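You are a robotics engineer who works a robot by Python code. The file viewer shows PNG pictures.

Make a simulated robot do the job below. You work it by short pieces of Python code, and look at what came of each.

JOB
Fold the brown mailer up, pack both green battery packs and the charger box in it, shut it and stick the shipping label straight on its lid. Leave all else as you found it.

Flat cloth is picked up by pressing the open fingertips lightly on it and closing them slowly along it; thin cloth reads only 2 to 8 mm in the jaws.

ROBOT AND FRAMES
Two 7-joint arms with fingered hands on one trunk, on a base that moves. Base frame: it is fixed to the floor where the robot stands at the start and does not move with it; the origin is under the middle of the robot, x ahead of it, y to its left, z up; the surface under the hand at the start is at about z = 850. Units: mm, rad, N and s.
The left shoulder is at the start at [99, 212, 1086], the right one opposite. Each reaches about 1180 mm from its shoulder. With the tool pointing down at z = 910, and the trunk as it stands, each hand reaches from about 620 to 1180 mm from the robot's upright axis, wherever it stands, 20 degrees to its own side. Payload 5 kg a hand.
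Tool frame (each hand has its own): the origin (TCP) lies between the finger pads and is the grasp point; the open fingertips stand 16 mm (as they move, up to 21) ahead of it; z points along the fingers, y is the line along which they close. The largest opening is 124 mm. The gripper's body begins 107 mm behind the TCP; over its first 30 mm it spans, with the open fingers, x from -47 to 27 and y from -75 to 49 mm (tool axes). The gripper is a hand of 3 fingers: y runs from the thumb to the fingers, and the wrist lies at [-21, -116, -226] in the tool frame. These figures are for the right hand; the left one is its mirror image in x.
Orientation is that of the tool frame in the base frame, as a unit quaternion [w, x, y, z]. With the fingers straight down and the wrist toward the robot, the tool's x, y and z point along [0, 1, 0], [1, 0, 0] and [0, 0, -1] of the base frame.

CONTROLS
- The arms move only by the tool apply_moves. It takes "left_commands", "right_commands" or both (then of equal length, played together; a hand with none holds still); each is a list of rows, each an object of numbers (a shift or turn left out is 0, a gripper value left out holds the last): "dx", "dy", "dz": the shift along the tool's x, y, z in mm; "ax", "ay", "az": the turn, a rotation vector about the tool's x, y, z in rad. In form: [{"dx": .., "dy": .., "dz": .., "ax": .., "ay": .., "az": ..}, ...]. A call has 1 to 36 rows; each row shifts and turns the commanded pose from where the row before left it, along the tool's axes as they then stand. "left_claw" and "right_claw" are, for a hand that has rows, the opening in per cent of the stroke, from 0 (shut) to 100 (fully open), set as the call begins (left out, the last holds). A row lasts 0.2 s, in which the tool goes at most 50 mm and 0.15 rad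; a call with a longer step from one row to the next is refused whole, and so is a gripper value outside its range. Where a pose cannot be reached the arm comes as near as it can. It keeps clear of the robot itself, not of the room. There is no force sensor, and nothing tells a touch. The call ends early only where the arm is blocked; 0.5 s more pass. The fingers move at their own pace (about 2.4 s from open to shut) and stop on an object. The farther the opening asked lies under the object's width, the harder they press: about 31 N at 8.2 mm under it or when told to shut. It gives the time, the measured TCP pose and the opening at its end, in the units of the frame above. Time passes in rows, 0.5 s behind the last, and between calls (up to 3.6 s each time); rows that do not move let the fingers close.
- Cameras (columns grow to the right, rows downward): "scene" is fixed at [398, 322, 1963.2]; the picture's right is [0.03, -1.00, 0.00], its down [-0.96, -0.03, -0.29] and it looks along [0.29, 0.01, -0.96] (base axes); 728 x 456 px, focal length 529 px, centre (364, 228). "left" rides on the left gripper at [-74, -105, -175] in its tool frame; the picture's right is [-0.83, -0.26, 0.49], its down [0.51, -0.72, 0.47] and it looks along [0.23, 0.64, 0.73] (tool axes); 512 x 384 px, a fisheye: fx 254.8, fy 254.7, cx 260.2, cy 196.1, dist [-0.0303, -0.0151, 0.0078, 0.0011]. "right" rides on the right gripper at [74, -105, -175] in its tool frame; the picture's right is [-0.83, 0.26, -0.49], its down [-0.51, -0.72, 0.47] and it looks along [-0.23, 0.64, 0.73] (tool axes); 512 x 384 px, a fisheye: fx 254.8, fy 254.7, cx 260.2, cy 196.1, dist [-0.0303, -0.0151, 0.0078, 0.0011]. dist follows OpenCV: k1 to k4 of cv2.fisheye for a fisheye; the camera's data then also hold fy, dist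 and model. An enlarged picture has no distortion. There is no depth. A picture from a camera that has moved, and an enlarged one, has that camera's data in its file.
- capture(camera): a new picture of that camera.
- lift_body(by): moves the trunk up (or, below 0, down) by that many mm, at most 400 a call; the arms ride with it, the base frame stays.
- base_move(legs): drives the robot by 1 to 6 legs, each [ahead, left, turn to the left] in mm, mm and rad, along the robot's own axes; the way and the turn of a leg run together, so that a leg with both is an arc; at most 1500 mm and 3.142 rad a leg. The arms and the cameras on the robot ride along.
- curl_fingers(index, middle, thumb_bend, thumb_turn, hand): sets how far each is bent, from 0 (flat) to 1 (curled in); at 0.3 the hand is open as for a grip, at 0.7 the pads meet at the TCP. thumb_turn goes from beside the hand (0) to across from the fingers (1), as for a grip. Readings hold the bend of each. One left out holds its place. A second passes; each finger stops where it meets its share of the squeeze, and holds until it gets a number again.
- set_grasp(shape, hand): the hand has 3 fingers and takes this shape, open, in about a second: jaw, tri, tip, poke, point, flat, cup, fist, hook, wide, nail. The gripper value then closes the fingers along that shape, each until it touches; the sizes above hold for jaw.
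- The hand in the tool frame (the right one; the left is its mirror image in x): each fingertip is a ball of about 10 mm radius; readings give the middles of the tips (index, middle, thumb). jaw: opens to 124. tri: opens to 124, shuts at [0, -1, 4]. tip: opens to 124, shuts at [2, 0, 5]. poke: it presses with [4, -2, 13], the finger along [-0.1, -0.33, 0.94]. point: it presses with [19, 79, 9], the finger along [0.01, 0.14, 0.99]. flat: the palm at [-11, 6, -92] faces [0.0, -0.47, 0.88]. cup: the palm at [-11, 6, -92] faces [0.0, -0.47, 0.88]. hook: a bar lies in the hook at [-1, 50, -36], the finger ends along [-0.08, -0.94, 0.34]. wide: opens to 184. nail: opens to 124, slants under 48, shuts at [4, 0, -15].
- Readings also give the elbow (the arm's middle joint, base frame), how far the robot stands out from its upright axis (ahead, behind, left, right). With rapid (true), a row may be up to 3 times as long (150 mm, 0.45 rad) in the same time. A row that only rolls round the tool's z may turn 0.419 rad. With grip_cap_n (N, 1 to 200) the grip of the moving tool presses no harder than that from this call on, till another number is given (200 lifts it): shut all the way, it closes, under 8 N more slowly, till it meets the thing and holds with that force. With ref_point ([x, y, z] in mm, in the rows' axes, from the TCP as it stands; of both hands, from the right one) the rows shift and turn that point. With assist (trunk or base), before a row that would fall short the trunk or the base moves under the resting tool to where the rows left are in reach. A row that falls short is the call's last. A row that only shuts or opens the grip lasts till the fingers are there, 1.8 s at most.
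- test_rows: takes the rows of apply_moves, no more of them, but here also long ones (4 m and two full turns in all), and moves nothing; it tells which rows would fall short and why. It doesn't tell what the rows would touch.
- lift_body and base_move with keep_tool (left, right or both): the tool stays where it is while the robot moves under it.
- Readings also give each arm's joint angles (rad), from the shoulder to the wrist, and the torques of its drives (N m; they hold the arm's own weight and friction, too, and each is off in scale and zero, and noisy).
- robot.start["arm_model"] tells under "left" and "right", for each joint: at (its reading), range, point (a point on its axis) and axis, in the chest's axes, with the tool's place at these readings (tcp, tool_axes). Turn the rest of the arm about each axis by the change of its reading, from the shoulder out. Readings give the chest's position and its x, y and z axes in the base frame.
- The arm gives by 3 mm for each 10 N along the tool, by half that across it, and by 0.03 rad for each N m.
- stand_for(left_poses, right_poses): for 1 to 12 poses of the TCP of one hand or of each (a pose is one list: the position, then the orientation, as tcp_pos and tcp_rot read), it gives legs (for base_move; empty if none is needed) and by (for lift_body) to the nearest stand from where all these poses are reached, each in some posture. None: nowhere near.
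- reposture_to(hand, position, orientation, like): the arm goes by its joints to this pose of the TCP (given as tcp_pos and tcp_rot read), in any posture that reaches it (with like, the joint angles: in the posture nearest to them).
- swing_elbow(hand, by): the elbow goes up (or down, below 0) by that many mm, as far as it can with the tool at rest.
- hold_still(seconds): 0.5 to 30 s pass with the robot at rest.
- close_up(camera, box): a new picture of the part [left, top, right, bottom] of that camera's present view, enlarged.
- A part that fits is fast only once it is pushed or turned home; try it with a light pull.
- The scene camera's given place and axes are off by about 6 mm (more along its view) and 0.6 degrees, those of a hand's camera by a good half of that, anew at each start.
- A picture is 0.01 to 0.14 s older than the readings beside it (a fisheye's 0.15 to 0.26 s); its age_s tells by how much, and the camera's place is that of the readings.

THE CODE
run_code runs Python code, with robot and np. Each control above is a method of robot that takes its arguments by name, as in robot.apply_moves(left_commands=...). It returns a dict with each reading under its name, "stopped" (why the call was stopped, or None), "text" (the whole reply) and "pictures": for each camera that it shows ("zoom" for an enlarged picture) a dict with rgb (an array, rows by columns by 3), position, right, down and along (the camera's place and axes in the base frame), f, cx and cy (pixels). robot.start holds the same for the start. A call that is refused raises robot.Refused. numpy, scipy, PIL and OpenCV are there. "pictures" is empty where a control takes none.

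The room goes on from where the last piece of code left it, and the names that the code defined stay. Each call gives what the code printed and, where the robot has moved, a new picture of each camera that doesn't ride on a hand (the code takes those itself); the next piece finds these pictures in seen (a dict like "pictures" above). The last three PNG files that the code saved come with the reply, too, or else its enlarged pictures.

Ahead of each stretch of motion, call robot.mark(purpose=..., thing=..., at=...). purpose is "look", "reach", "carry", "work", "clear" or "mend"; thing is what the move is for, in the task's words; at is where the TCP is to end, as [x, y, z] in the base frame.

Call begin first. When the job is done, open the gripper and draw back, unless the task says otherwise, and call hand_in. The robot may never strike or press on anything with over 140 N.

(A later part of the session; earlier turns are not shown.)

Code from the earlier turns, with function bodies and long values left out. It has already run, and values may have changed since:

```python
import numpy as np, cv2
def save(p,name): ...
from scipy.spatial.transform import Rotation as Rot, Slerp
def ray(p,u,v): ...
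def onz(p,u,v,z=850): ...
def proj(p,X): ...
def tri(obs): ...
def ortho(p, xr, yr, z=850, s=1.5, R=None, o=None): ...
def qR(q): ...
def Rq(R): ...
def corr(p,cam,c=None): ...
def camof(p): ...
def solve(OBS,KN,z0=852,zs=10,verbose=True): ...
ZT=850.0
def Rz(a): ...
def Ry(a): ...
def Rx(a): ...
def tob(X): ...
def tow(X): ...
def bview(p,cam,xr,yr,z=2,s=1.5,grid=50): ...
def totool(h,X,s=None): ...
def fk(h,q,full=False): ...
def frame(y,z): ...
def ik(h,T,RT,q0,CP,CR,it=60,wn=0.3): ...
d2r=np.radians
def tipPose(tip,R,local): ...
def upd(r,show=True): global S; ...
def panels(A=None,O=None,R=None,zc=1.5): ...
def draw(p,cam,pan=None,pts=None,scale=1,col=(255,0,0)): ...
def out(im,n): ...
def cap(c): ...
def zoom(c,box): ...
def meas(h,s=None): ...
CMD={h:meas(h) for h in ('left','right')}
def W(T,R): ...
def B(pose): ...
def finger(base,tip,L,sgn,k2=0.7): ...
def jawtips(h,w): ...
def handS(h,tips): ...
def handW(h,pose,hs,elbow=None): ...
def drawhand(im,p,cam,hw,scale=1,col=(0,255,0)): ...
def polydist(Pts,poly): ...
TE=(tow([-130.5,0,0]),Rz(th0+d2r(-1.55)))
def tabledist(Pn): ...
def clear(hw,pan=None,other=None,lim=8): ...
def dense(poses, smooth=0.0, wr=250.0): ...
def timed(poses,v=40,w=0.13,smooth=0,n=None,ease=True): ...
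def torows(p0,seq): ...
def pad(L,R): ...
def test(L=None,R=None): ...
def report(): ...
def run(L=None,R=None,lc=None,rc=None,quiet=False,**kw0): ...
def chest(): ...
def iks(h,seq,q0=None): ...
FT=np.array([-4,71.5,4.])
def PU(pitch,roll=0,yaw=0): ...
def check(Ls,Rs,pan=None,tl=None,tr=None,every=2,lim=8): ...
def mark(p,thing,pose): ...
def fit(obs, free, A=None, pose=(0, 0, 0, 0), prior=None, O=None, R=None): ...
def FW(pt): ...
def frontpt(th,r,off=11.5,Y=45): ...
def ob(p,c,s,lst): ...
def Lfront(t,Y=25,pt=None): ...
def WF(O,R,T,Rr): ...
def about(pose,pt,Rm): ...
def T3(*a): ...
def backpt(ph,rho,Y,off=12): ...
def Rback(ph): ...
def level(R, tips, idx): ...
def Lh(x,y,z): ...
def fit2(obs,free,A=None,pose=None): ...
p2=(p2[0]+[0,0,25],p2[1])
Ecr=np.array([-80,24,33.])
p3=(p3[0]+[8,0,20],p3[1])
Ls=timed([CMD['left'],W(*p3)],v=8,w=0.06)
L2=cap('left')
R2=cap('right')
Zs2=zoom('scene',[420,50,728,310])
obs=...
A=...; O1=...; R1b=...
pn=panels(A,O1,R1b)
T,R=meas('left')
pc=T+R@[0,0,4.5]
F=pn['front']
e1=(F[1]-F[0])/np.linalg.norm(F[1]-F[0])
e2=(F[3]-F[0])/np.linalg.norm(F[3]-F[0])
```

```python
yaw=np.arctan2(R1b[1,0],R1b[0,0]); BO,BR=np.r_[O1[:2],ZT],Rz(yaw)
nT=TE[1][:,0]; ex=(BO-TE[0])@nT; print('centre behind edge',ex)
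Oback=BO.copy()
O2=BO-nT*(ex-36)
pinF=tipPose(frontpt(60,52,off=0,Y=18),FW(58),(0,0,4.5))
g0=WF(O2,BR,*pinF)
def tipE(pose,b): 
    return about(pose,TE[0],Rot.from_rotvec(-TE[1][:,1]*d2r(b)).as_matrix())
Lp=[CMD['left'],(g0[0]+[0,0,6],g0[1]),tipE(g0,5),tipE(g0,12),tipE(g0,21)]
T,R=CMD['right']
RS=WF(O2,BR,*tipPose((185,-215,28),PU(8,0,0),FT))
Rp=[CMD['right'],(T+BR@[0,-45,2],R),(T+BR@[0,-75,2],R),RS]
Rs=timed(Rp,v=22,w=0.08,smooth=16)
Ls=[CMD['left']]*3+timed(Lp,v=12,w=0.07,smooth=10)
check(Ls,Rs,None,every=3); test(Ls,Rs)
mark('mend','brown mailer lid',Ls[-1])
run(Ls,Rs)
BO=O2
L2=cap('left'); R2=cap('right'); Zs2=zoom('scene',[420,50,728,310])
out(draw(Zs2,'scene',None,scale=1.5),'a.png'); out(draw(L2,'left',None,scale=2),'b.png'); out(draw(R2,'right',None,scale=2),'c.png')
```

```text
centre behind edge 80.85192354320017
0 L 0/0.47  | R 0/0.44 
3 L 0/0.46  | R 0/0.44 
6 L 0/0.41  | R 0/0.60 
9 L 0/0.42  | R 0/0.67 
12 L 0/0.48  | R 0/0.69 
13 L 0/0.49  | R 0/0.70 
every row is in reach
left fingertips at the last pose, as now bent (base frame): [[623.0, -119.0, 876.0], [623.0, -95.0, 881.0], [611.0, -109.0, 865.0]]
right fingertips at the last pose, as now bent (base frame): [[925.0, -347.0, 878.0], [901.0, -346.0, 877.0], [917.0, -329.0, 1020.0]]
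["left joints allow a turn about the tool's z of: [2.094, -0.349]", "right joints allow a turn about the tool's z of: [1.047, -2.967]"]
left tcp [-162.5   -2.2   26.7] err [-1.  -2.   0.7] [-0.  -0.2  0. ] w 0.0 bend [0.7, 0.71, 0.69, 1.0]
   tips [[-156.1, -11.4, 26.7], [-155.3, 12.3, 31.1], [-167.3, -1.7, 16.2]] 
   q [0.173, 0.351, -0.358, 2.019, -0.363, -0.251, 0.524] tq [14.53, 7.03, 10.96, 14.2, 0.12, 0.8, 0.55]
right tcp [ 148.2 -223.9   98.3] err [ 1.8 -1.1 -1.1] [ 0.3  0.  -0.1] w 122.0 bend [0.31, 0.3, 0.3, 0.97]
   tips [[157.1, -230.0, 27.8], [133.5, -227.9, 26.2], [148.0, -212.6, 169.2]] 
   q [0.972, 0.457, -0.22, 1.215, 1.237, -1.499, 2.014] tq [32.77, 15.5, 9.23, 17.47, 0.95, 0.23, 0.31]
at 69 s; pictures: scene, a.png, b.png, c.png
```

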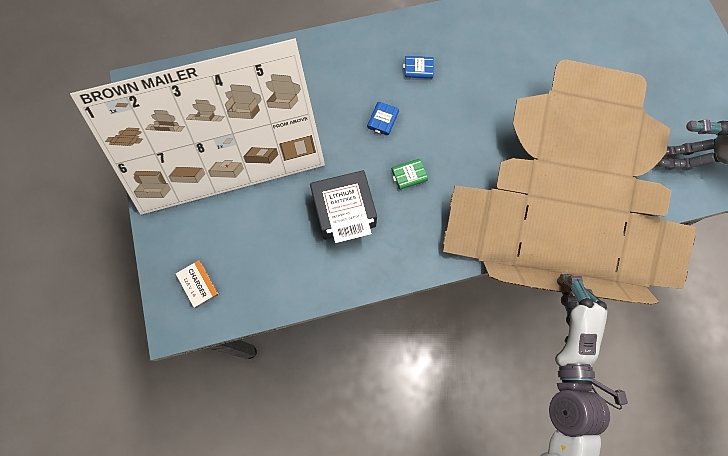

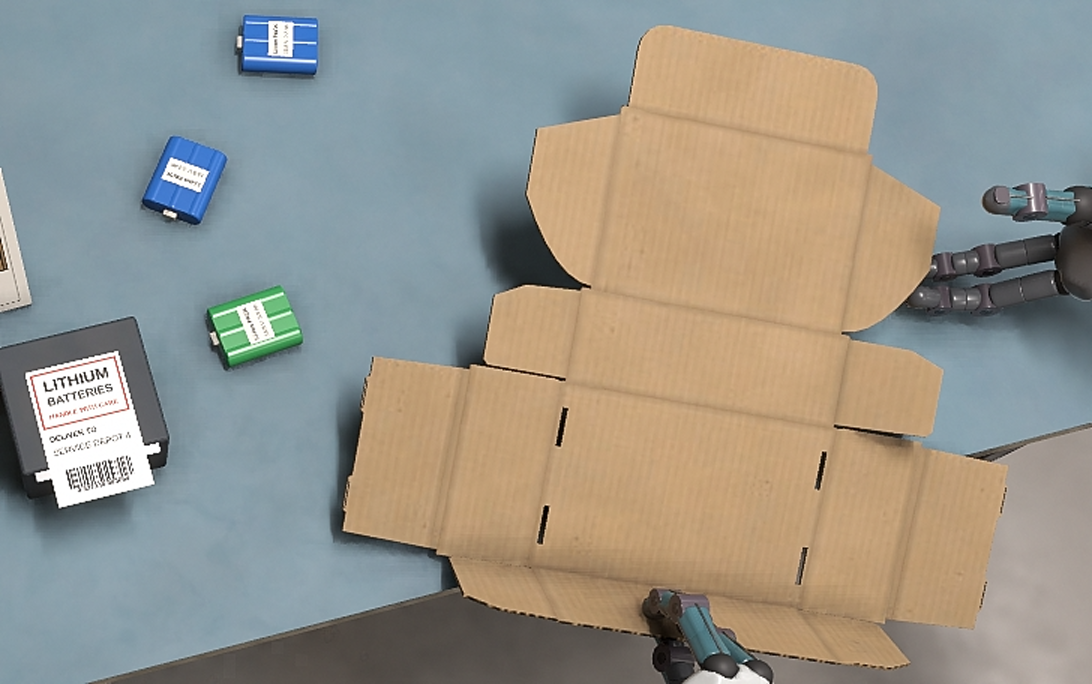

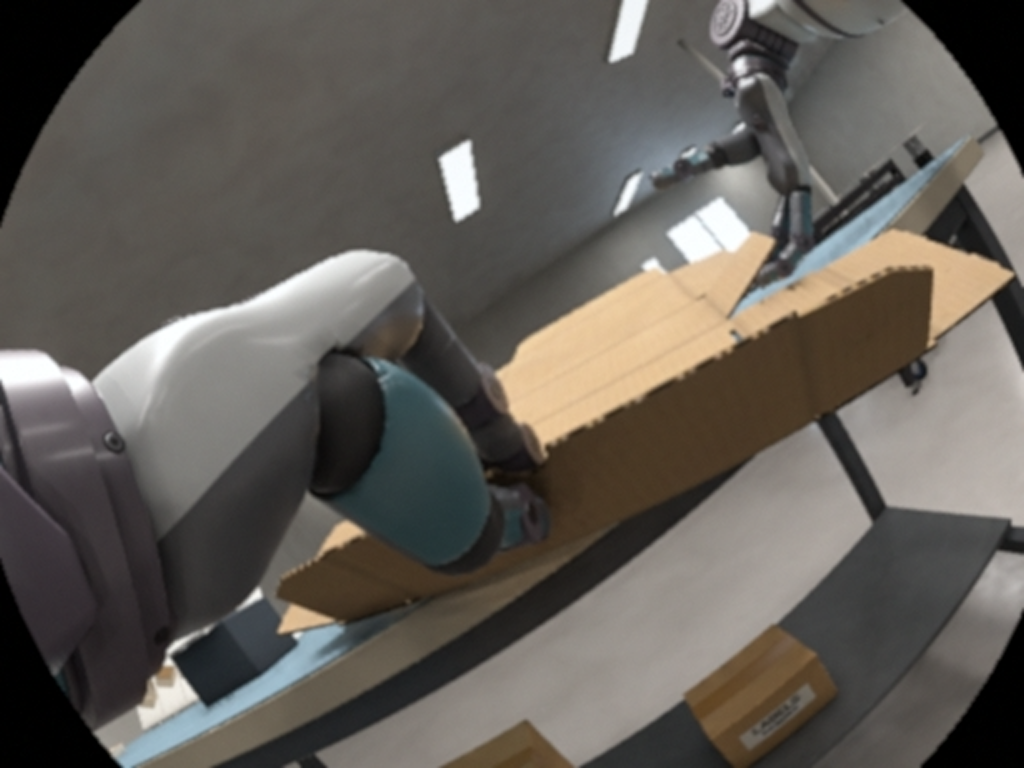

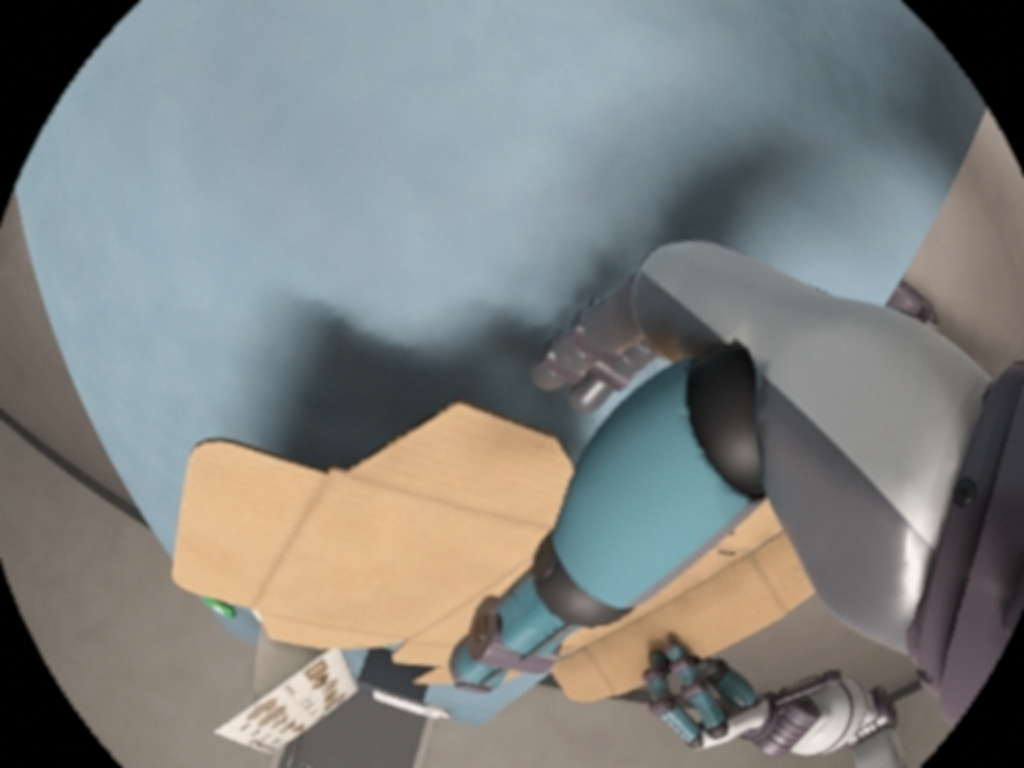

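```python
obs=ob(Zs2,'scene',1.5,[('iL',2,372,357),('iL',3,343,532),('wL',5,537,128),('wL',4,527,194),('wR',5,940,208),('wR',4,932,270),('iR',3,975,628),('iR',2,1007,465),('eBL',3,494,294),('eBR',3,942,370),('eFR',3,908,665),('eFL',3,464,594),('lid',3,870,154),('lid',2,622,107)])
obs+=ob(R2,'right',2,[('wR',5,461,403),('wR',4,556,438),('lid',3,331,469),('eBL',3,392,660)])+ob(L2,'left',2,[('iR',3,1015,275),('iR',2,892,229),('eFR',3,932,268),('front',3,795,312),('eFL',3,280,580),('iL',3,278,634),('eBR',3,753,234)])
A,O1,R1b=fit2(obs,['x','y','z','yaw','pitch','roll','front','back','eBR','lid','oR','oL'],{'front':60,'eBR':15},dict(z=15,pitch=-20,roll=5))
pn=panels(A,O1,R1b); print(tob(pn['wR']).round(0)); print(tob(pn['bottom']).round(0)); print(tob(pn['eBR']).round(0))
out(draw(Zs2,'scene',pn,scale=1.5),'a.png')
```

```text
{'x': -9.0, 'y': -8.8, 'z': 10.1, 'yaw': -6.5, 'pitch': -20.3, 'roll': 9.7, 'front': 66.1, 'back': -1.1, 'eBR': 31.3, 'lid': -1.2, 'oR': 1.3, 'oL': 0.1} res [1.9 1.6 0.3 0.9 1.1 3.2 1.6 0.7 0.3 0.6 3.  1.  2.2 0.9 1.  1.1 1.9 2.8 1.3 1.9 1.2 1.1 8.2 0.2 0.1]
[[ 131. -133.   47.]
 [ 136. -154.   46.]
 [ 149. -176.   47.]
 [ 166. -193.   51.]
 [ 186. -207.   56.]
 [ 237. -212.   72.]
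 [ 263. -147.   90.]]
[[ -88. -120.  -34.]
 [  56. -136.   19.]
 [  69.  102.   57.]
 [ -75.  119.    4.]]
[[  59. -133.   21.]
 [  43. -197.   45.]
 [  45. -199.   47.]
 [  95. -205.   64.]
 [ 112. -184.   60.]
 [ 124. -141.   44.]]
at 69 s; pictures: a.png
```

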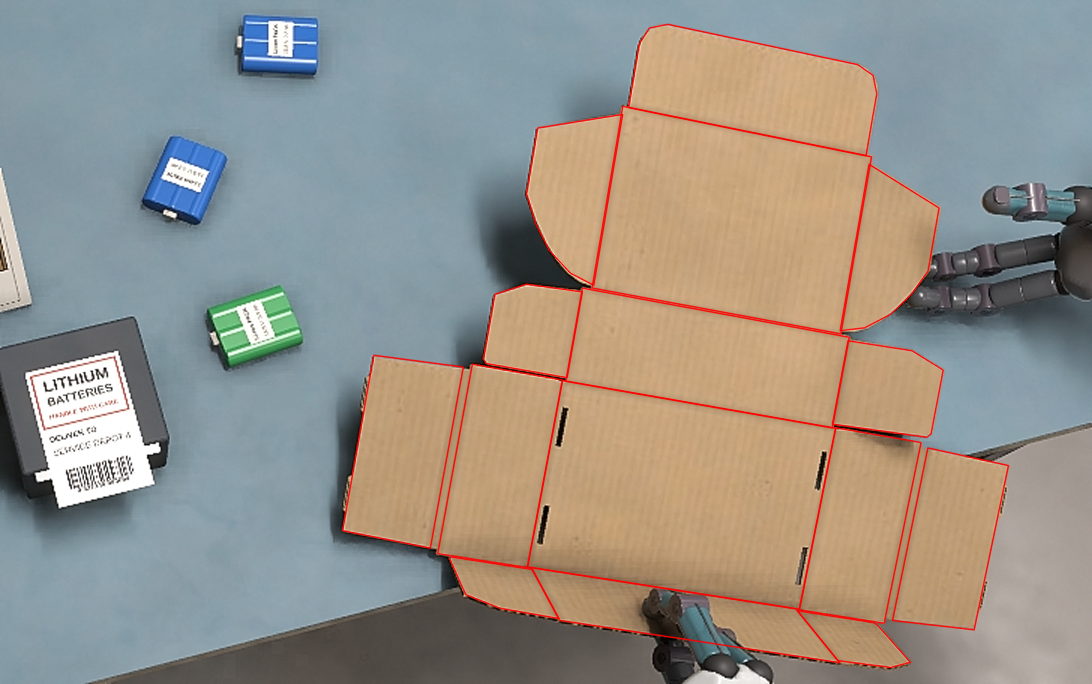

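```python
Ls=timed([CMD['left'],tipE(g0,26)],v=6,n=3)
RI=W(*tipPose((160,-126,40),PU(-10,0,-6),FT))
Rp=[CMD['right'],W(*tipPose((160,-205,34),PU(-4,0,-6),FT)),W(*tipPose((160,-180,40),PU(-10,0,-6),FT)),RI]
Rs=timed(Rp,v=14,w=0.07,smooth=14)
Rtl=Rot.from_rotvec(-TE[1][:,1]*d2r(5)).as_matrix()
pn5={k:(v-TE[0])@Rtl.T+TE[0] for k,v in pn.items()}
check(Ls,Rs,{k:pn5[k] for k in ('wR','lid','back','eBR','oR','iR','flap')},every=1)
mark('reach','brown mailer lid',RI)
run(Ls,Rs)
R2=cap('right'); Zs2=zoom('scene',[420,50,728,310])
out(draw(Zs2,'scene',pn5,scale=1.5),'a.png'); out(draw(R2,'right',None,scale=2),'c.png')
```

```text
0 L 0/0.51  | R 0/0.55 
1 L 0/0.52  | R 0/0.61 
2 L 0/0.54  | R 0/0.67 
3 L 0/0.54  | R 0/0.72 
4 L 0/0.54  | R 0/0.76 
5 L 0/0.54  | R 0/0.79 index-wR:5
6 L 0/0.54  | R 0/0.81 index-wR:1
7 L 0/0.54  | R 0/0.83 index-wR:-1
8 L 0/0.54  | R 0/0.84 index-wR:-4
9 L 0/0.54  | R 0/0.85 index-wR:-6
["left joints allow a turn about the tool's z of: [5.236, -0.349]", "right joints allow a turn about the tool's z of: [1.396, -2.967]"]
left tcp [-120.    10.5   19.8] err [ 0.8 -2.5  0.3] [ 0.1 -0.3  0. ] w 0.0 bend [0.7, 0.71, 0.69, 1.0]
   tips [[-113.6, 1.3, 20.1], [-113.2, 24.8, 25.2], [-123.9, 11.3, 9.0]] 
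   q [0.127, 0.271, -0.298, 1.974, -0.435, -0.099, 0.496] tq [14.04, 6.27, 9.26, 15.04, 0.48, 1.06, 0.54]
right tcp [ 162.1 -143.5  108.7] err [-0.2 -0.8 -1. ] [-0.1 -0.1  0.1] w 122.0 bend [0.31, 0.3, 0.3, 0.97]
   tips [[172.7, -129.0, 39.7], [149.5, -124.1, 38.7], [160.7, -154.1, 179.7]] 
   q [0.826, 0.33, -0.101, 1.319, 1.325, -1.302, 2.019] tq [30.26, 12.35, 6.39, 19.93, 1.13, 0.44, 0.33]
at 71 s; pictures: scene, a.png, c.png
```

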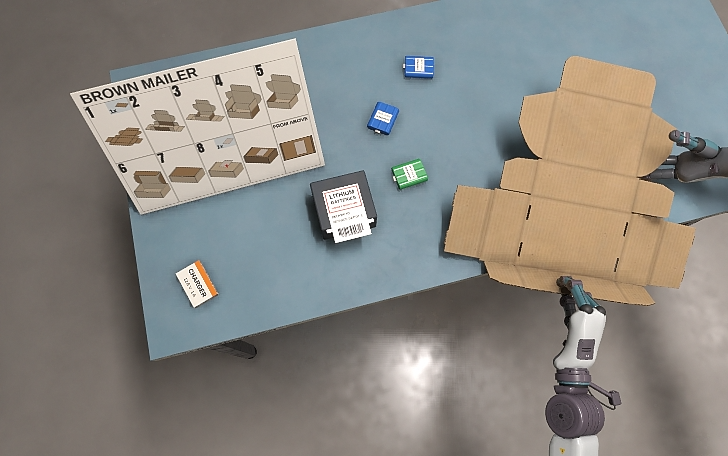

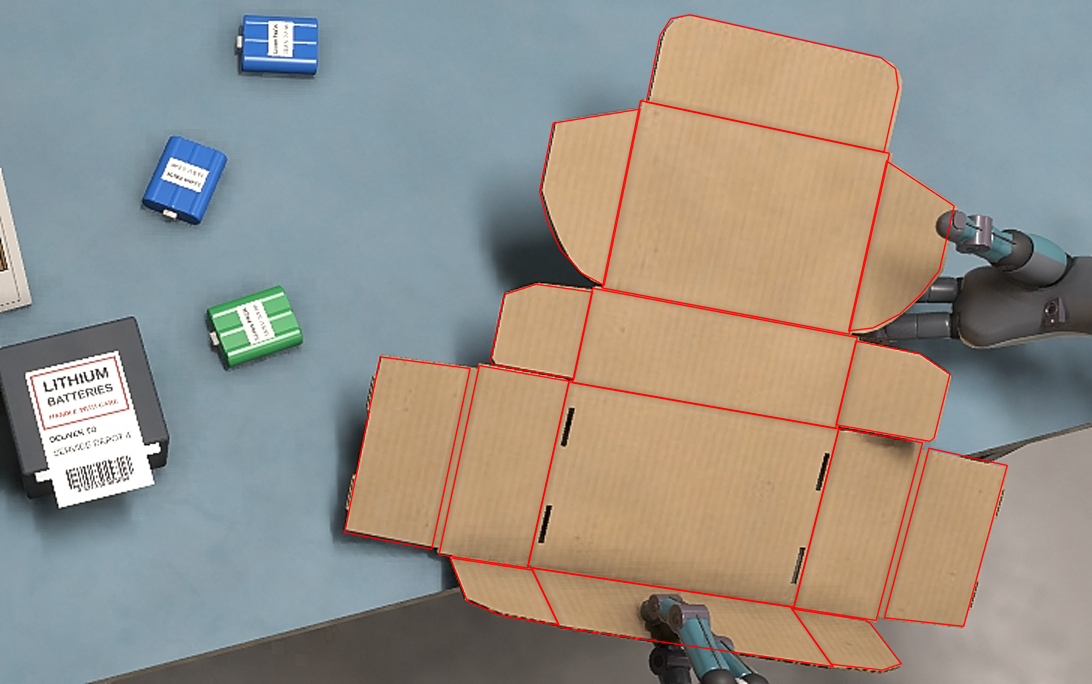

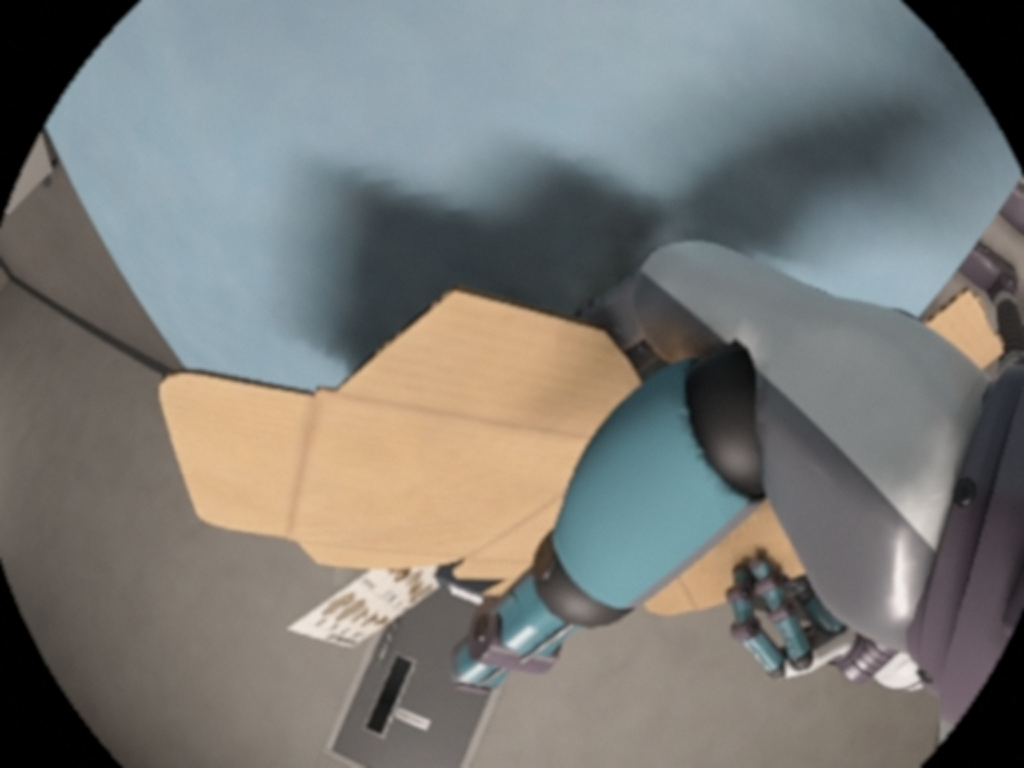

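```python
cB=tow([-8,-6,0])
def Dl(pose,f): 
    p=about(pose,cB,Rz(d2r(7*f))); return (p[0]+nT*42*f,p[1])
up=lambda p,dz:(p[0]+[0,0,dz],p[1])
Ls=[];Rs=[]
for b,f in zip([24,20,16,12,8,5,3,1.5,0,0,0,0],[0,0,0,0,0.04,0.13,0.27,0.45,0.63,0.8,0.94,1]):
    Ls.append(Dl(up(tipE(g0,b),2*min(1,3*f)),f)); Rs.append(Dl(RI,f))
check(Ls,Rs,None,every=4)
mark('carry','brown mailer',Ls[-1])
run(Ls,Rs)
L2=cap('left'); R2=cap('right'); Zs2=zoom('scene',[420,50,728,310])
out(draw(Zs2,'scene',None,scale=1.5),'a.png'); out(draw(L2,'left',None,scale=2),'b.png'); out(draw(R2,'right',None,scale=2),'c.png')
```

```text
0 L 0/0.52  | R 0/0.73 
4 L 0/0.42  | R 0/0.79 
8 L 0/0.44  | R 0/0.76 
11 L 0/0.47  | R 0/0.73 
["left joints allow a turn about the tool's z of: [5.061, -2.443]", "right joints allow a turn about the tool's z of: [0.524, -2.269]"]
left tcp [-66.1  17.   53.7] err [ 1.5 -1.9  1.4] [-0.  -0.1 -0.3] w 0.0 bend [0.7, 0.71, 0.69, 1.0]
   tips [[-59.4, 9.4, 51.7], [-59.8, 33.3, 54.6], [-74.5, 16.0, 44.5]] 
   q [0.483, 0.424, -0.524, 2.044, -0.091, -0.871, 0.583] tq [23.96, 7.11, 13.9, 14.4, -0.42, 1.52, 0.5]
right tcp [ 218.3 -109.5  108. ] err [ 0.7 -1.5 -1.7] [ 0.1 -0.1  0. ] w 121.0 bend [0.36, 0.3, 0.3, 0.97]
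   tips [[225.8, -92.0, 48.9], [203.5, -91.5, 38.1], [218.2, -120.5, 179.0]] 
   q [1.058, 0.278, -0.147, 0.937, 1.37, -1.377, 1.792] tq [36.4, 8.77, 5.41, 20.58, 1.42, 0.11, 0.27]
at 74 s; pictures: scene, a.png, b.png, c.png
```

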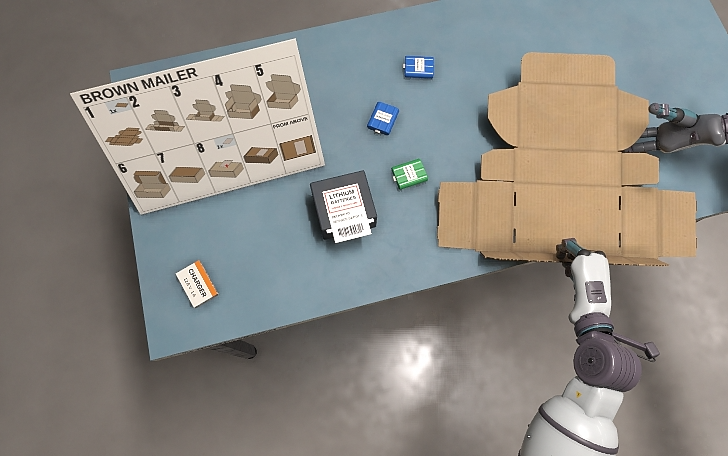

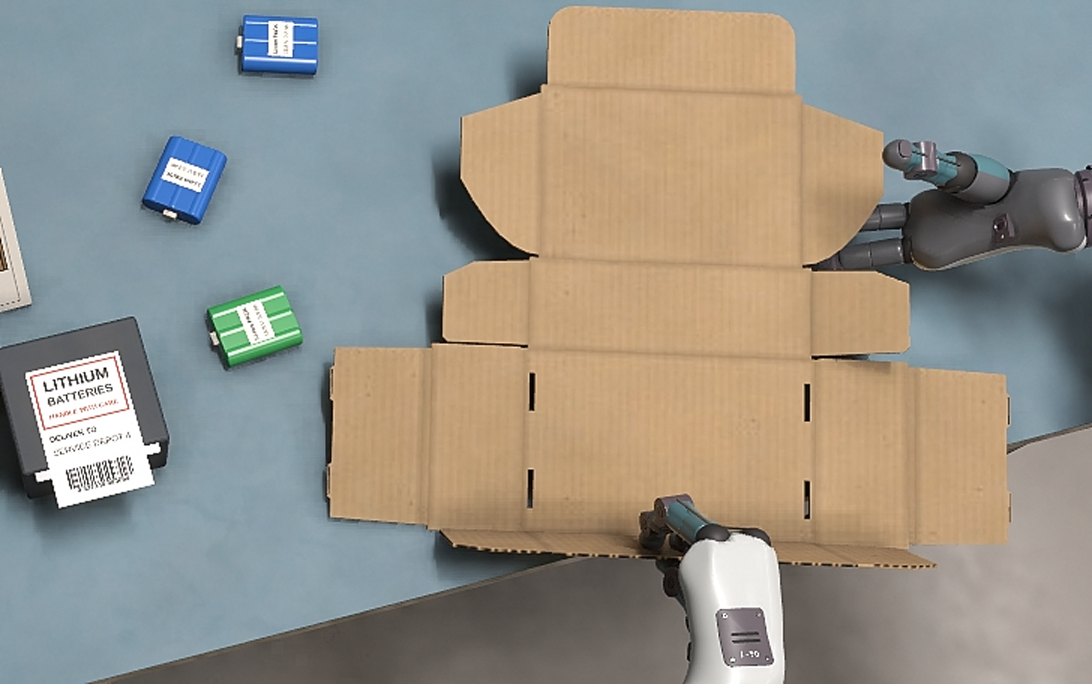

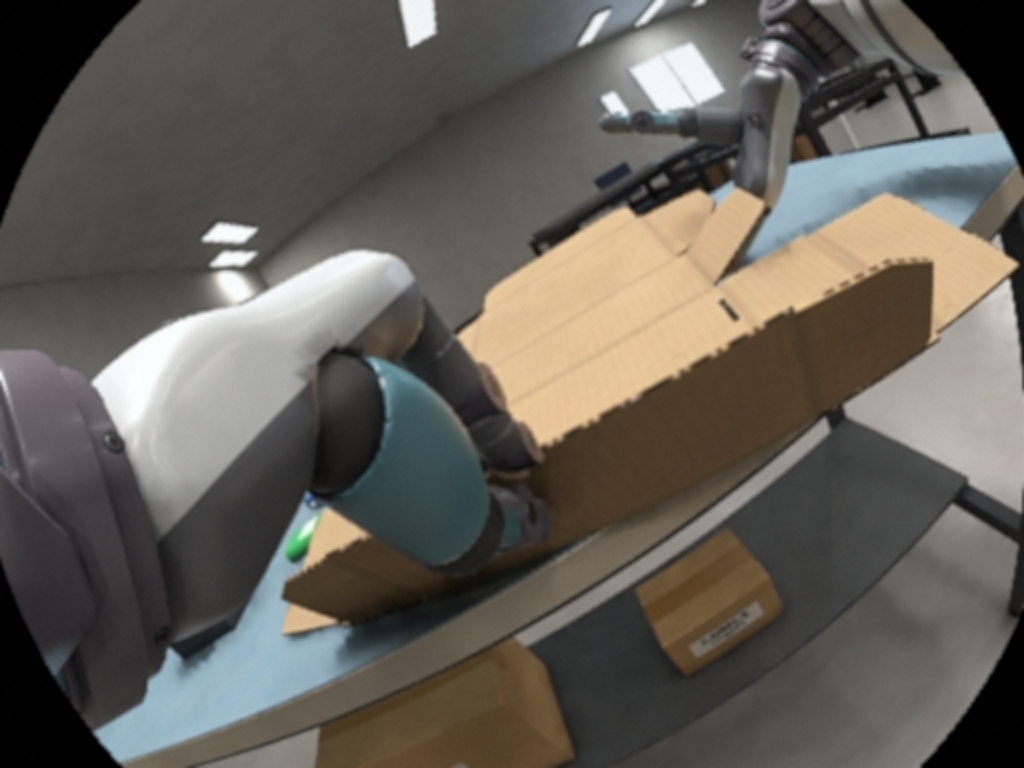

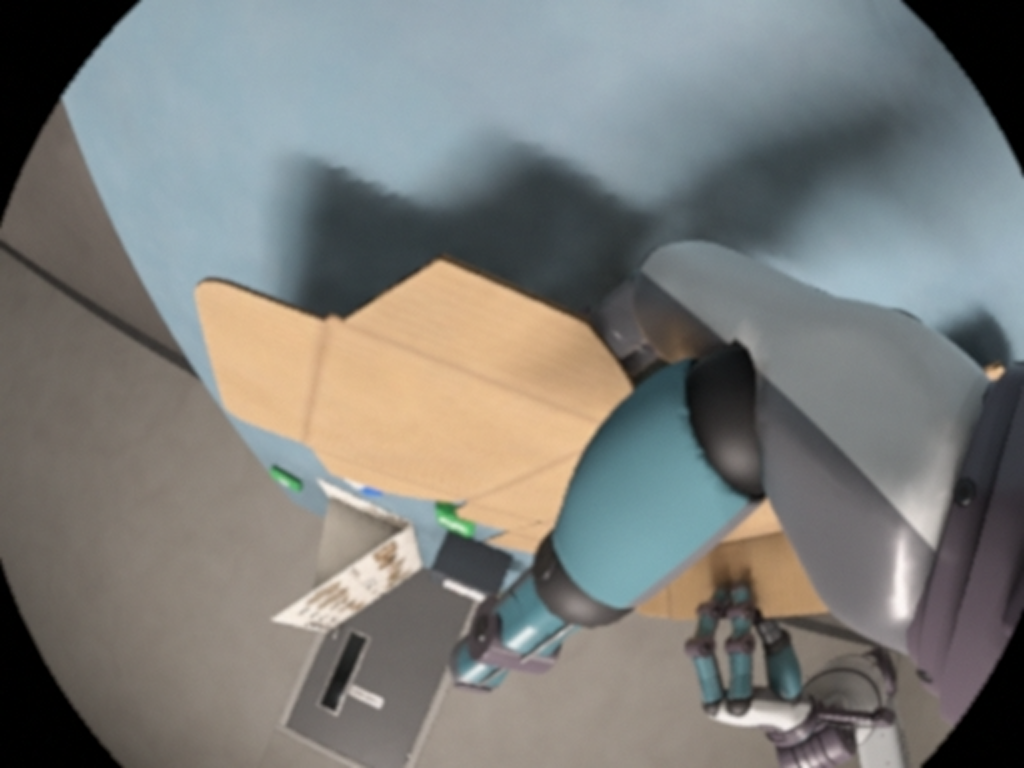

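```python
obs=ob(Zs2,'scene',1.5,[('iL',2,335,348),('iL',3,329,518),('wL',5,461,117),('wL',4,461,176),('wR',5,884,132),('iR',3,1008,543),('iR',2,1005,375),('eBL',3,444,275),('eBR',3,909,284),('eFR',3,937,565),('eFL',3,455,545),('lid',3,802,96),('lid',2,541,85)])
obs+=ob(R2,'right',2,[('wR',5,443,257),('wR',4,586,321),('lid',3,331,316),('eBL',3,460,501)])+ob(L2,'left',2,[('iR',3,1018,264),('iR',2,887,195),('eFR',3,932,262),('front',3,793,309),('eFL',3,287,578),('iL',3,283,634),('eBR',3,738,187)])
A,O1,R1b=fit2(obs,['x','y','z','yaw','pitch','roll','front','back','eBR','lid','wR'],{'front':66,'eBR':31},dict(x=40,y=10,z=15,pitch=-10))
pn=panels(A,O1,R1b); print(tob(pn['bottom']).round(0))
fc=(pn['bottom'][0]+pn['bottom'][3])/2; d=pn['bottom'][3]-pn['bottom'][0]; yaw=np.arctan2(d[1],d[0])-np.pi/2
BR=Rz(yaw); BO=np.r_[fc[:2],ZT]+BR@[77,0,0]
report(); print('edge',tob(TE[0]),tob(TE[0]+TE[1]@[0,-250,0]),tob(TE[0]+TE[1]@[0,200,0])); print(tob(pn['front']).round(0))
tlo=np.array(robot.start['left_fingertips']); FLo=(tlo[0]+tlo[1])/2
def Lh(x,y,z,pt=84): return W(*tipPose((x,y,z),level(FW(pt),tlo,(0,1)),FLo))
T,R=B(CMD['left'])
Ls=timed([CMD['left'],W(T+[3,0,3],FW(66)),W([-92,20,58],FW(80)),Lh(-12,22,48)],n=11,smooth=10)+timed([Lh(-12,22,48),Lh(-12,22,14),Lh(-12,22,2)],v=8,smooth=0)
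def pnf(i):
    return {'front':pn['front'],'bottom':pn['bottom']} if i<13 else panels({'front':72,'back':20})
check(Ls,None,pnf,tl=lambda i:jawtips('left',min(124,10.3*(i+1))),every=1,lim=10)
```

```text
{'x': 33.3, 'y': 1.8, 'z': 15.7, 'yaw': 1.1, 'pitch': -10.6, 'roll': -0.2, 'front': 73.2, 'back': 1.2, 'eBR': 30.5, 'lid': 0.4, 'wR': 3.1} res [ 1.3  2.1  0.9  1.9  0.5  1.4  0.9  0.1  0.7  1.8  0.6  0.3  1.2  0.6  1.3  0.1 12.6  1.1  1.8  2.1  0.3 11.8  1.6  2.2]
[[ -40. -121.    4.]
 [ 111. -118.   32.]
 [ 106.  124.   31.]
 [ -45.  121.    3.]]
left tcp [-100.2   17.1   53.7] err [ 1.5 -1.9  1.4] [-0.  -0.1 -0.3] w 0.0 bend [0.7, 0.71, 0.69, 1.0]
   tips [[-93.6, 9.4, 51.7], [-93.6, 33.3, 54.6], [-108.5, 16.3, 44.5]] 
   q [0.483, 0.424, -0.524, 2.044, -0.091, -0.871, 0.583] tq [23.96, 7.11, 13.9, 14.4, -0.42, 1.52, 0.5]
right tcp [ 181.9 -114.6  108. ] err [ 0.7 -1.6 -1.7] [ 0.1 -0.1  0. ] w 121.0 bend [0.36, 0.3, 0.3, 0.97]
   tips [[189.7, -97.3, 48.9], [167.4, -96.3, 38.1], [181.6, -125.6, 179.0]] 
   q [1.058, 0.278, -0.147, 0.937, 1.37, -1.377, 1.792] tq [36.4, 8.77, 5.41, 20.58, 1.42, 0.11, 0.27]
edge [-60.98 -37.38   0.  ] [  11.52 -276.63    0.  ] [-118.98  154.03    0.  ]
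[[ -77. -118.    4.]
 [ -77.  118.    3.]
 [-112.  118.   70.]
 [-112. -118.   71.]]
0 L 0/0.47 index-front:7 index_tip-front:5 middle-front:4 middle_tip-front:4 thumb-front:6 thumb_tip-front:3 | R 0/0.64 
1 L 0/0.47 thumb-front:10 thumb_tip-front:7 | R 0/0.65 
2 L 0/0.48  | R 0/0.67 
3 L 0/0.49  | R 0/0.68 
4 L 0/0.50  | R 0/0.68 
5 L 0/0.51  | R 0/0.69 
6 L 0/0.52  | R 0/0.70 
7 L 0/0.54  | R 0/0.71 
8 L 0/0.57  | R 0/0.71 
9 L 0/0.60  | R 0/0.72 
10 L 0/0.61  | R 0/0.72 
11 L 0/0.62  | R 0/0.72 
12 L 0/0.62 thumb-front:10 | R 0/0.73 
13 L 0/0.63  | R 0/0.73 middle-back:5 index-lid:-4 index_tip-lid:-4 middle-lid:-13 middle_tip-lid:-6 index-wR:-5 index_tip-wR:4 middle-wR:-13 middle_tip-wR:4 middle-eBR:6
14 L 0/0.64  | R 0/0.73 middle-back:5 index-lid:-4 index_tip-lid:-4 middle-lid:-13 middle_tip-lid:-6 index-wR:-5 index_tip-wR:4 middle-wR:-13 middle_tip-wR:4 middle-eBR:6
15 L 0/0.65 index_tip-table:8 middle_tip-table:8 index-bottom:8 index_tip-bottom:5 middle-bottom:9 middle_tip-bottom:5 | R 0/0.74 middle-back:5 index-lid:-4 index_tip-lid:-4 middle-lid:-13 middle_tip-lid:-6 index-wR:-5 index_tip-wR:4 middle-wR:-13 middle_tip-wR:4 middle-eBR:6
16 L 0/0.66 index-table:5 index_tip-table:1 middle-table:6 middle_tip-table:1 index-bottom:2 index_tip-bottom:-2 middle-bottom:3 middle_tip-bottom:-2 thumb-front:8 | R 0/0.74 middle-back:5 index-lid:-4 index_tip-lid:-4 middle-lid:-13 middle_tip-lid:-6 index-wR:-5 index_tip-wR:4 middle-wR:-13 middle_tip-wR:4 middle-eBR:6
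17 L 0/0.66 index-table:-1 index_tip-table:-5 middle-table:0 middle_tip-table:-5 index-bottom:-4 index_tip-bottom:-8 middle-bottom:-3 middle_tip-bottom:-8 thumb-front:6 | R 0/0.74 middle-back:5 index-lid:-4 index_tip-lid:-4 middle-lid:-13 middle_tip-lid:-6 index-wR:-5 index_tip-wR:4 middle-wR:-13 middle_tip-wR:4 middle-eBR:6
18 L 0/0.67 index-table:-4 index_tip-table:-7 middle-table:-3 middle_tip-table:-8 index-bottom:-7 index_tip-bottom:-10 middle-bottom:-6 middle_tip-bottom:-11 thumb-front:5 | R 0/0.74 middle-back:5 index-lid:-4 index_tip-lid:-4 middle-lid:-13 middle_tip-lid:-6 index-wR:-5 index_tip-wR:4 middle-wR:-13 middle_tip-wR:4 middle-eBR:6
at 74 s; pictures: none, as the robot has not moved
```

```python
Ls=timed([CMD['left'],W(T+[3,0,3],FW(66)),W([-94,20,58],FW(80)),Lh(-17,22,46)],n=11,smooth=10)+timed([Lh(-17,22,46),Lh(-17,22,14),Lh(-17,22,3)],v=8,smooth=0)
mark('work','brown mailer bottom',Ls[-1])
run(Ls,None,lc=100)
L2=cap('left'); R2=cap('right'); Zs2=zoom('scene',[420,50,728,310]); pn=panels({'front':75,'back':27,'eBR':31})
out(draw(Zs2,'scene',pn,scale=1.5),'a.png'); out(draw(L2,'left',pn,scale=2),'b.png'); out(draw(R2,'right',pn,scale=2),'c.png')
```

```text
["left joints allow a turn about the tool's z of: [3.665, -2.094]"]
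left tcp [-84.6  17.6   8.8] err [ 3.3 -1.2  8.5] [ 0.2 -2.3  0.1] w 116.9 bend [0.31, 0.29, 0.33, 0.97]
   tips [[-13.7, 9.7, 15.0], [-11.9, 34.3, 15.9], [-156.8, 17.6, -4.0]] 
   q [0.744, 0.45, -0.658, 1.876, 0.288, -1.213, 0.435] tq [23.74, 8.2, 11.57, 6.83, 0.9, -0.82, 0.41]
right tcp [ 181.8 -114.3  108.3] err [ 0.5 -1.3 -1.4] [ 0.1 -0.3 -0.2] w 116.5 bend [0.35, 0.29, 0.33, 0.97]
   tips [[189.6, -97.3, 46.9], [166.1, -96.0, 35.9], [181.2, -125.3, 179.3]] 
   q [1.058, 0.278, -0.148, 0.937, 1.368, -1.375, 1.794] tq [39.02, 8.66, 6.56, 22.9, 2.06, 0.23, 0.23]
at 80 s; pictures: scene, a.png, b.png, c.png
```

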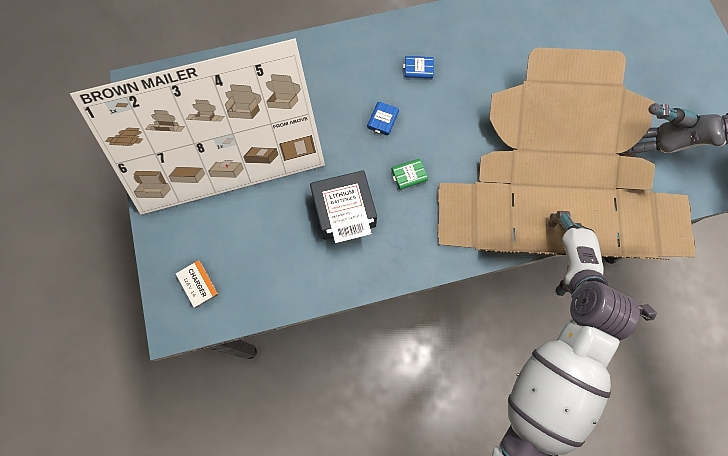

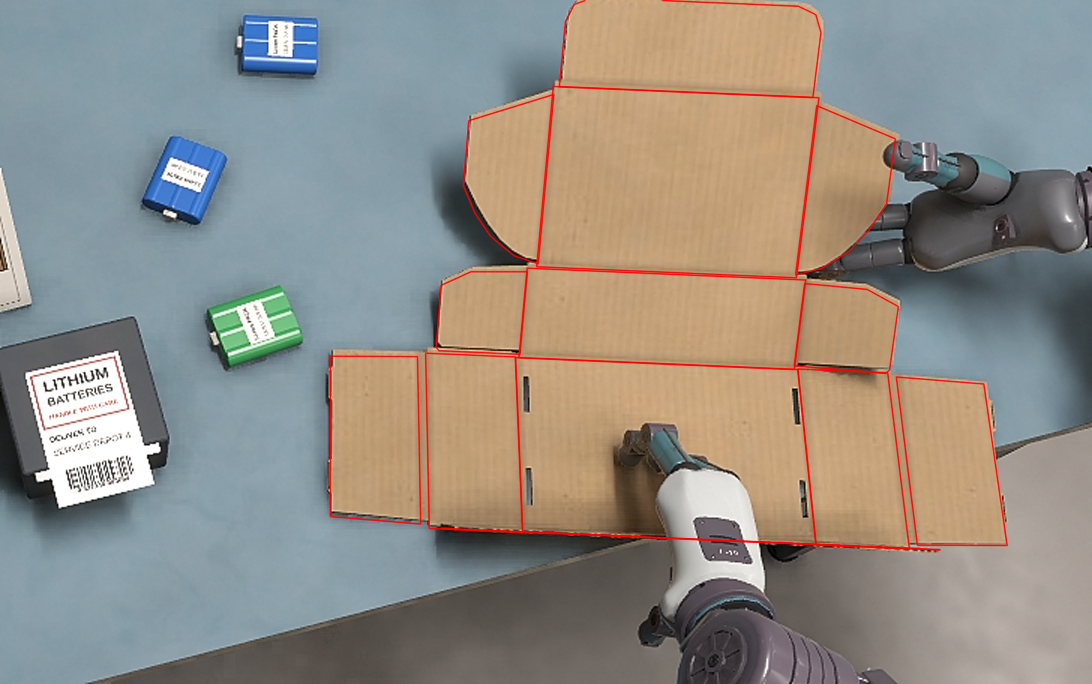

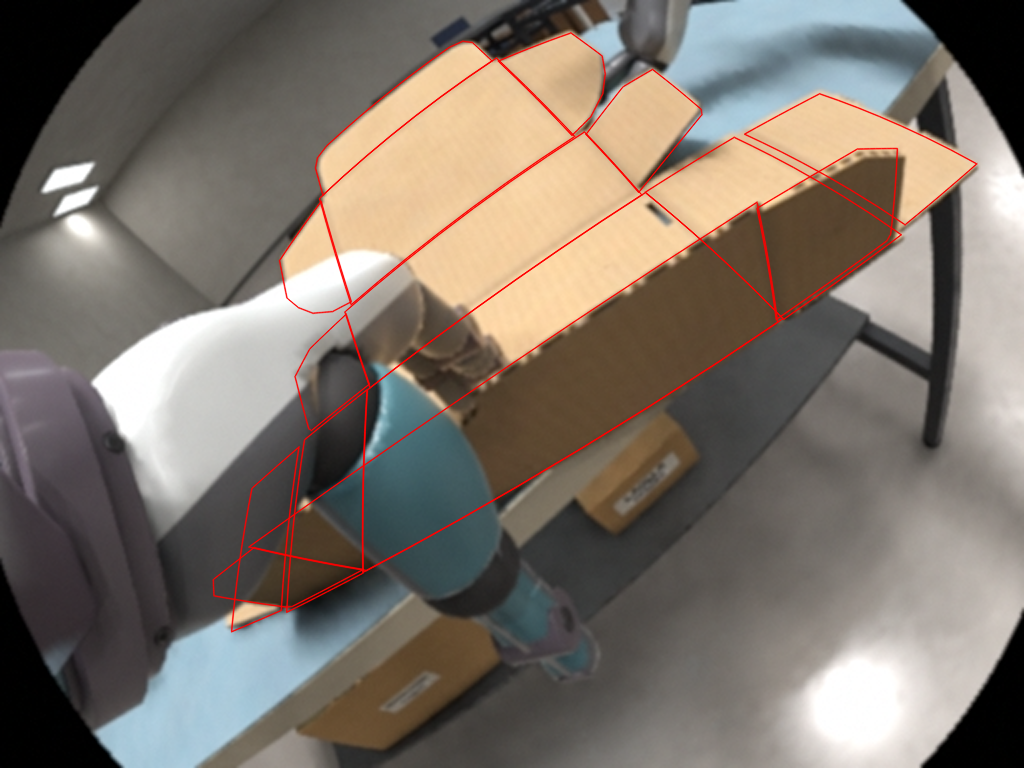

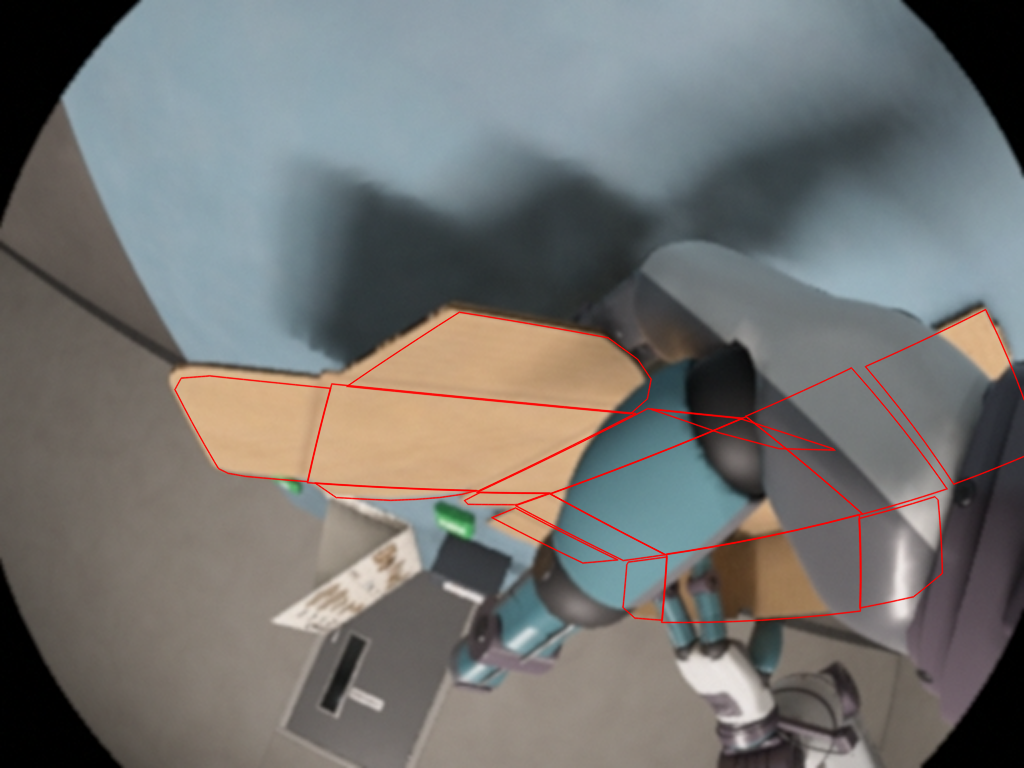

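```python
BO=tow([2,0,0])
tro=np.array(robot.start['right_fingertips']); MT=tro[1]
def mk(rho,Y,pit,yw):
    def Rback(ph):
        return W(*tipPose(backpt(ph,np.interp(ph,[28,60],[94,rho]),np.interp(ph,[28,60],[-96,Y])),PU(np.interp(ph,[28,60],[-10,pit]),0,np.interp(ph,[28,80],[0,yw])),MT))
    return Rback
hsR=handS('right',tro)
for rho,Y,pit,yw in [(94,-96,-10,8),(94,-104,-20,8),(105,-104,-16,8),(110,-106,-14,8),(100,-106,-22,8)]:
    Rb=mk(rho,Y,pit,yw); m=1e9
    for ph in range(30,116,3):
        hw=handW('right',Rb(ph),hsR); idx=[i for i,n in enumerate(hw[2]) if n.startswith(('thumb','palm'))]
        pn=panels({'back':ph,'eBR':31})
        m=min(m,min((polydist(hw[0][idx],pn[k])-hw[1][idx]).min() for k in ('wR','lid','flap','back')))
    print(rho,Y,pit,yw,round(m,1))
Rb=mk(105,-104,-18,8); phs=np.arange(30,121,10)
check(None,[Rb(p) for p in phs],lambda i:{k:v for k,v in panels({'front':73,'back':phs[i],'eBR':31}).items() if k!='bottom'},every=1,lim=12,tr=tro)
```

```text
94 -96 -10 8 -6.5
94 -104 -20 8 0.1
105 -104 -16 8 8.1
110 -106 -14 8 13.0
100 -106 -22 8 6.4
0 L 0/0.65 index-table:-2 index_tip-table:-6 middle-table:-1 middle_tip-table:-5 palm-front:12 | R 0/0.63 middle-table:11 middle-back:10 middle_tip-back:11 index-lid:9 index_tip-lid:12 middle-lid:2 middle_tip-lid:1 index-wR:-3 middle-wR:3 middle_tip-wR:6 palm-wR:12
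1 L 0/0.65 index-table:-2 index_tip-table:-6 middle-table:-1 middle_tip-table:-5 palm-front:12 | R 0/0.61 middle-back:12 middle-lid:2 middle_tip-lid:0 index-wR:6 middle-wR:3 middle_tip-wR:4
2 L 0/0.65 index-table:-2 index_tip-table:-6 middle-table:-1 middle_tip-table:-5 palm-front:12 | R 0/0.59 middle-lid:2 middle_tip-lid:0 middle-wR:2 middle_tip-wR:3
3 L 0/0.65 index-table:-2 index_tip-table:-6 middle-table:-1 middle_tip-table:-5 palm-front:12 | R 0/0.58 middle-lid:2 middle_tip-lid:1 middle-wR:2 middle_tip-wR:2 thumb-wR:11
4 L 0/0.65 index-table:-2 index_tip-table:-6 middle-table:-1 middle_tip-table:-5 palm-front:12 | R 0/0.57 middle-lid:1 middle_tip-lid:1 middle-wR:1 middle_tip-wR:2 thumb-wR:6
5 L 0/0.65 index-table:-2 index_tip-table:-6 middle-table:-1 middle_tip-table:-5 palm-front:12 | R 0/0.57 middle-back:11 middle-lid:1 middle_tip-lid:1 middle-wR:1 middle_tip-wR:1
6 L 0/0.65 index-table:-2 index_tip-table:-6 middle-table:-1 middle_tip-table:-5 palm-front:12 | R 0/0.60 middle-back:9 middle-lid:1 middle_tip-lid:0 middle-wR:1 middle_tip-wR:1 middle-eBR:12
7 L 0/0.65 index-table:-2 index_tip-table:-6 middle-table:-1 middle_tip-table:-5 palm-front:12 | R 0/0.63 middle-back:8 middle-lid:-0 middle_tip-lid:0 middle-wR:-1 middle_tip-wR:2 middle-eBR:11
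8 L 0/0.65 index-table:-2 index_tip-table:-6 middle-table:-1 middle_tip-table:-5 palm-front:12 | R 0/0.66 middle-back:7 middle-lid:-1 middle_tip-lid:0 middle-wR:-4 middle_tip-wR:1 middle-eBR:10
9 L 0/0.65 index-table:-2 index_tip-table:-6 middle-table:-1 middle_tip-table:-5 palm-front:12 | R 0/0.69 middle-back:7 middle-lid:-2 middle_tip-lid:1 middle-wR:-6 middle_tip-wR:2 middle-eBR:9
at 80 s; pictures: none, as the robot has not moved
```

```python
def Rback(ph):
    rho=np.interp(ph,[28,58,110,150],[94,112,112,100]); Y=np.interp(ph,[28,60,95,125],[-96,-105,-105,-85])
    pit=np.interp(ph,[28,58,85,115,150,170],[-10,-15,-15,3,22,30]); yw=np.interp(ph,[28,80,120,160],[0,8,12,5])
    return W(*tipPose(backpt(ph,rho,Y),PU(pit,0,yw),MT))
Rs=timed([CMD['right']]+[Rback(p) for p in np.arange(34,101,6)],v=14,w=0.08,smooth=8)
print(len(Rs)); test(None,Rs)
mark('work','brown mailer back wall',Rs[-1])
run(None,Rs)
L2=cap('left'); R2=cap('right'); Zs2=zoom('scene',[420,50,728,310]); pn=panels({'front':73,'back':100,'eBR':31})
out(draw(Zs2,'scene',pn,scale=1.5),'a.png'); out(draw(L2,'left',pn,scale=2),'b.png'); out(draw(R2,'right',pn,scale=2),'c.png')
```

```text
12
every row is in reach
right fingertips at the last pose, as now bent (base frame): [[862.0, -225.0, 964.0], [839.0, -228.0, 963.0], [856.0, -244.0, 1106.0]]
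["right joints allow a turn about the tool's z of: [1.222, -3.316]"]
left tcp [-87.7  16.8   8.4] err [ 2.2 -2.   8.1] [ 0.2 -2.  -0.4] w 117.2 bend [0.31, 0.31, 0.33, 0.97]
   tips [[-16.9, 8.3, 14.3], [-16.9, 31.1, 14.0], [-159.9, 17.4, -4.1]] 
   q [0.745, 0.452, -0.658, 1.873, 0.295, -1.213, 0.429] tq [25.44, 9.14, 13.37, 6.92, 0.1, -0.76, 0.53]
right tcp [  86.7 -112.2  185.1] err [-0.1 -1.  -0.1] [-0.1 -0.5 -0.3] w 121.9 bend [0.3, 0.31, 0.3, 0.97]
   tips [[94.0, -99.4, 114.6], [69.2, -102.8, 114.4], [86.8, -117.9, 256.7]] 
   q [0.983, 0.339, -0.18, 1.3, 1.384, -1.571, 1.995] tq [32.63, 7.83, 6.62, 17.51, 1.32, -0.63, 0.29]
at 86 s; pictures: scene, a.png, b.png, c.png
```

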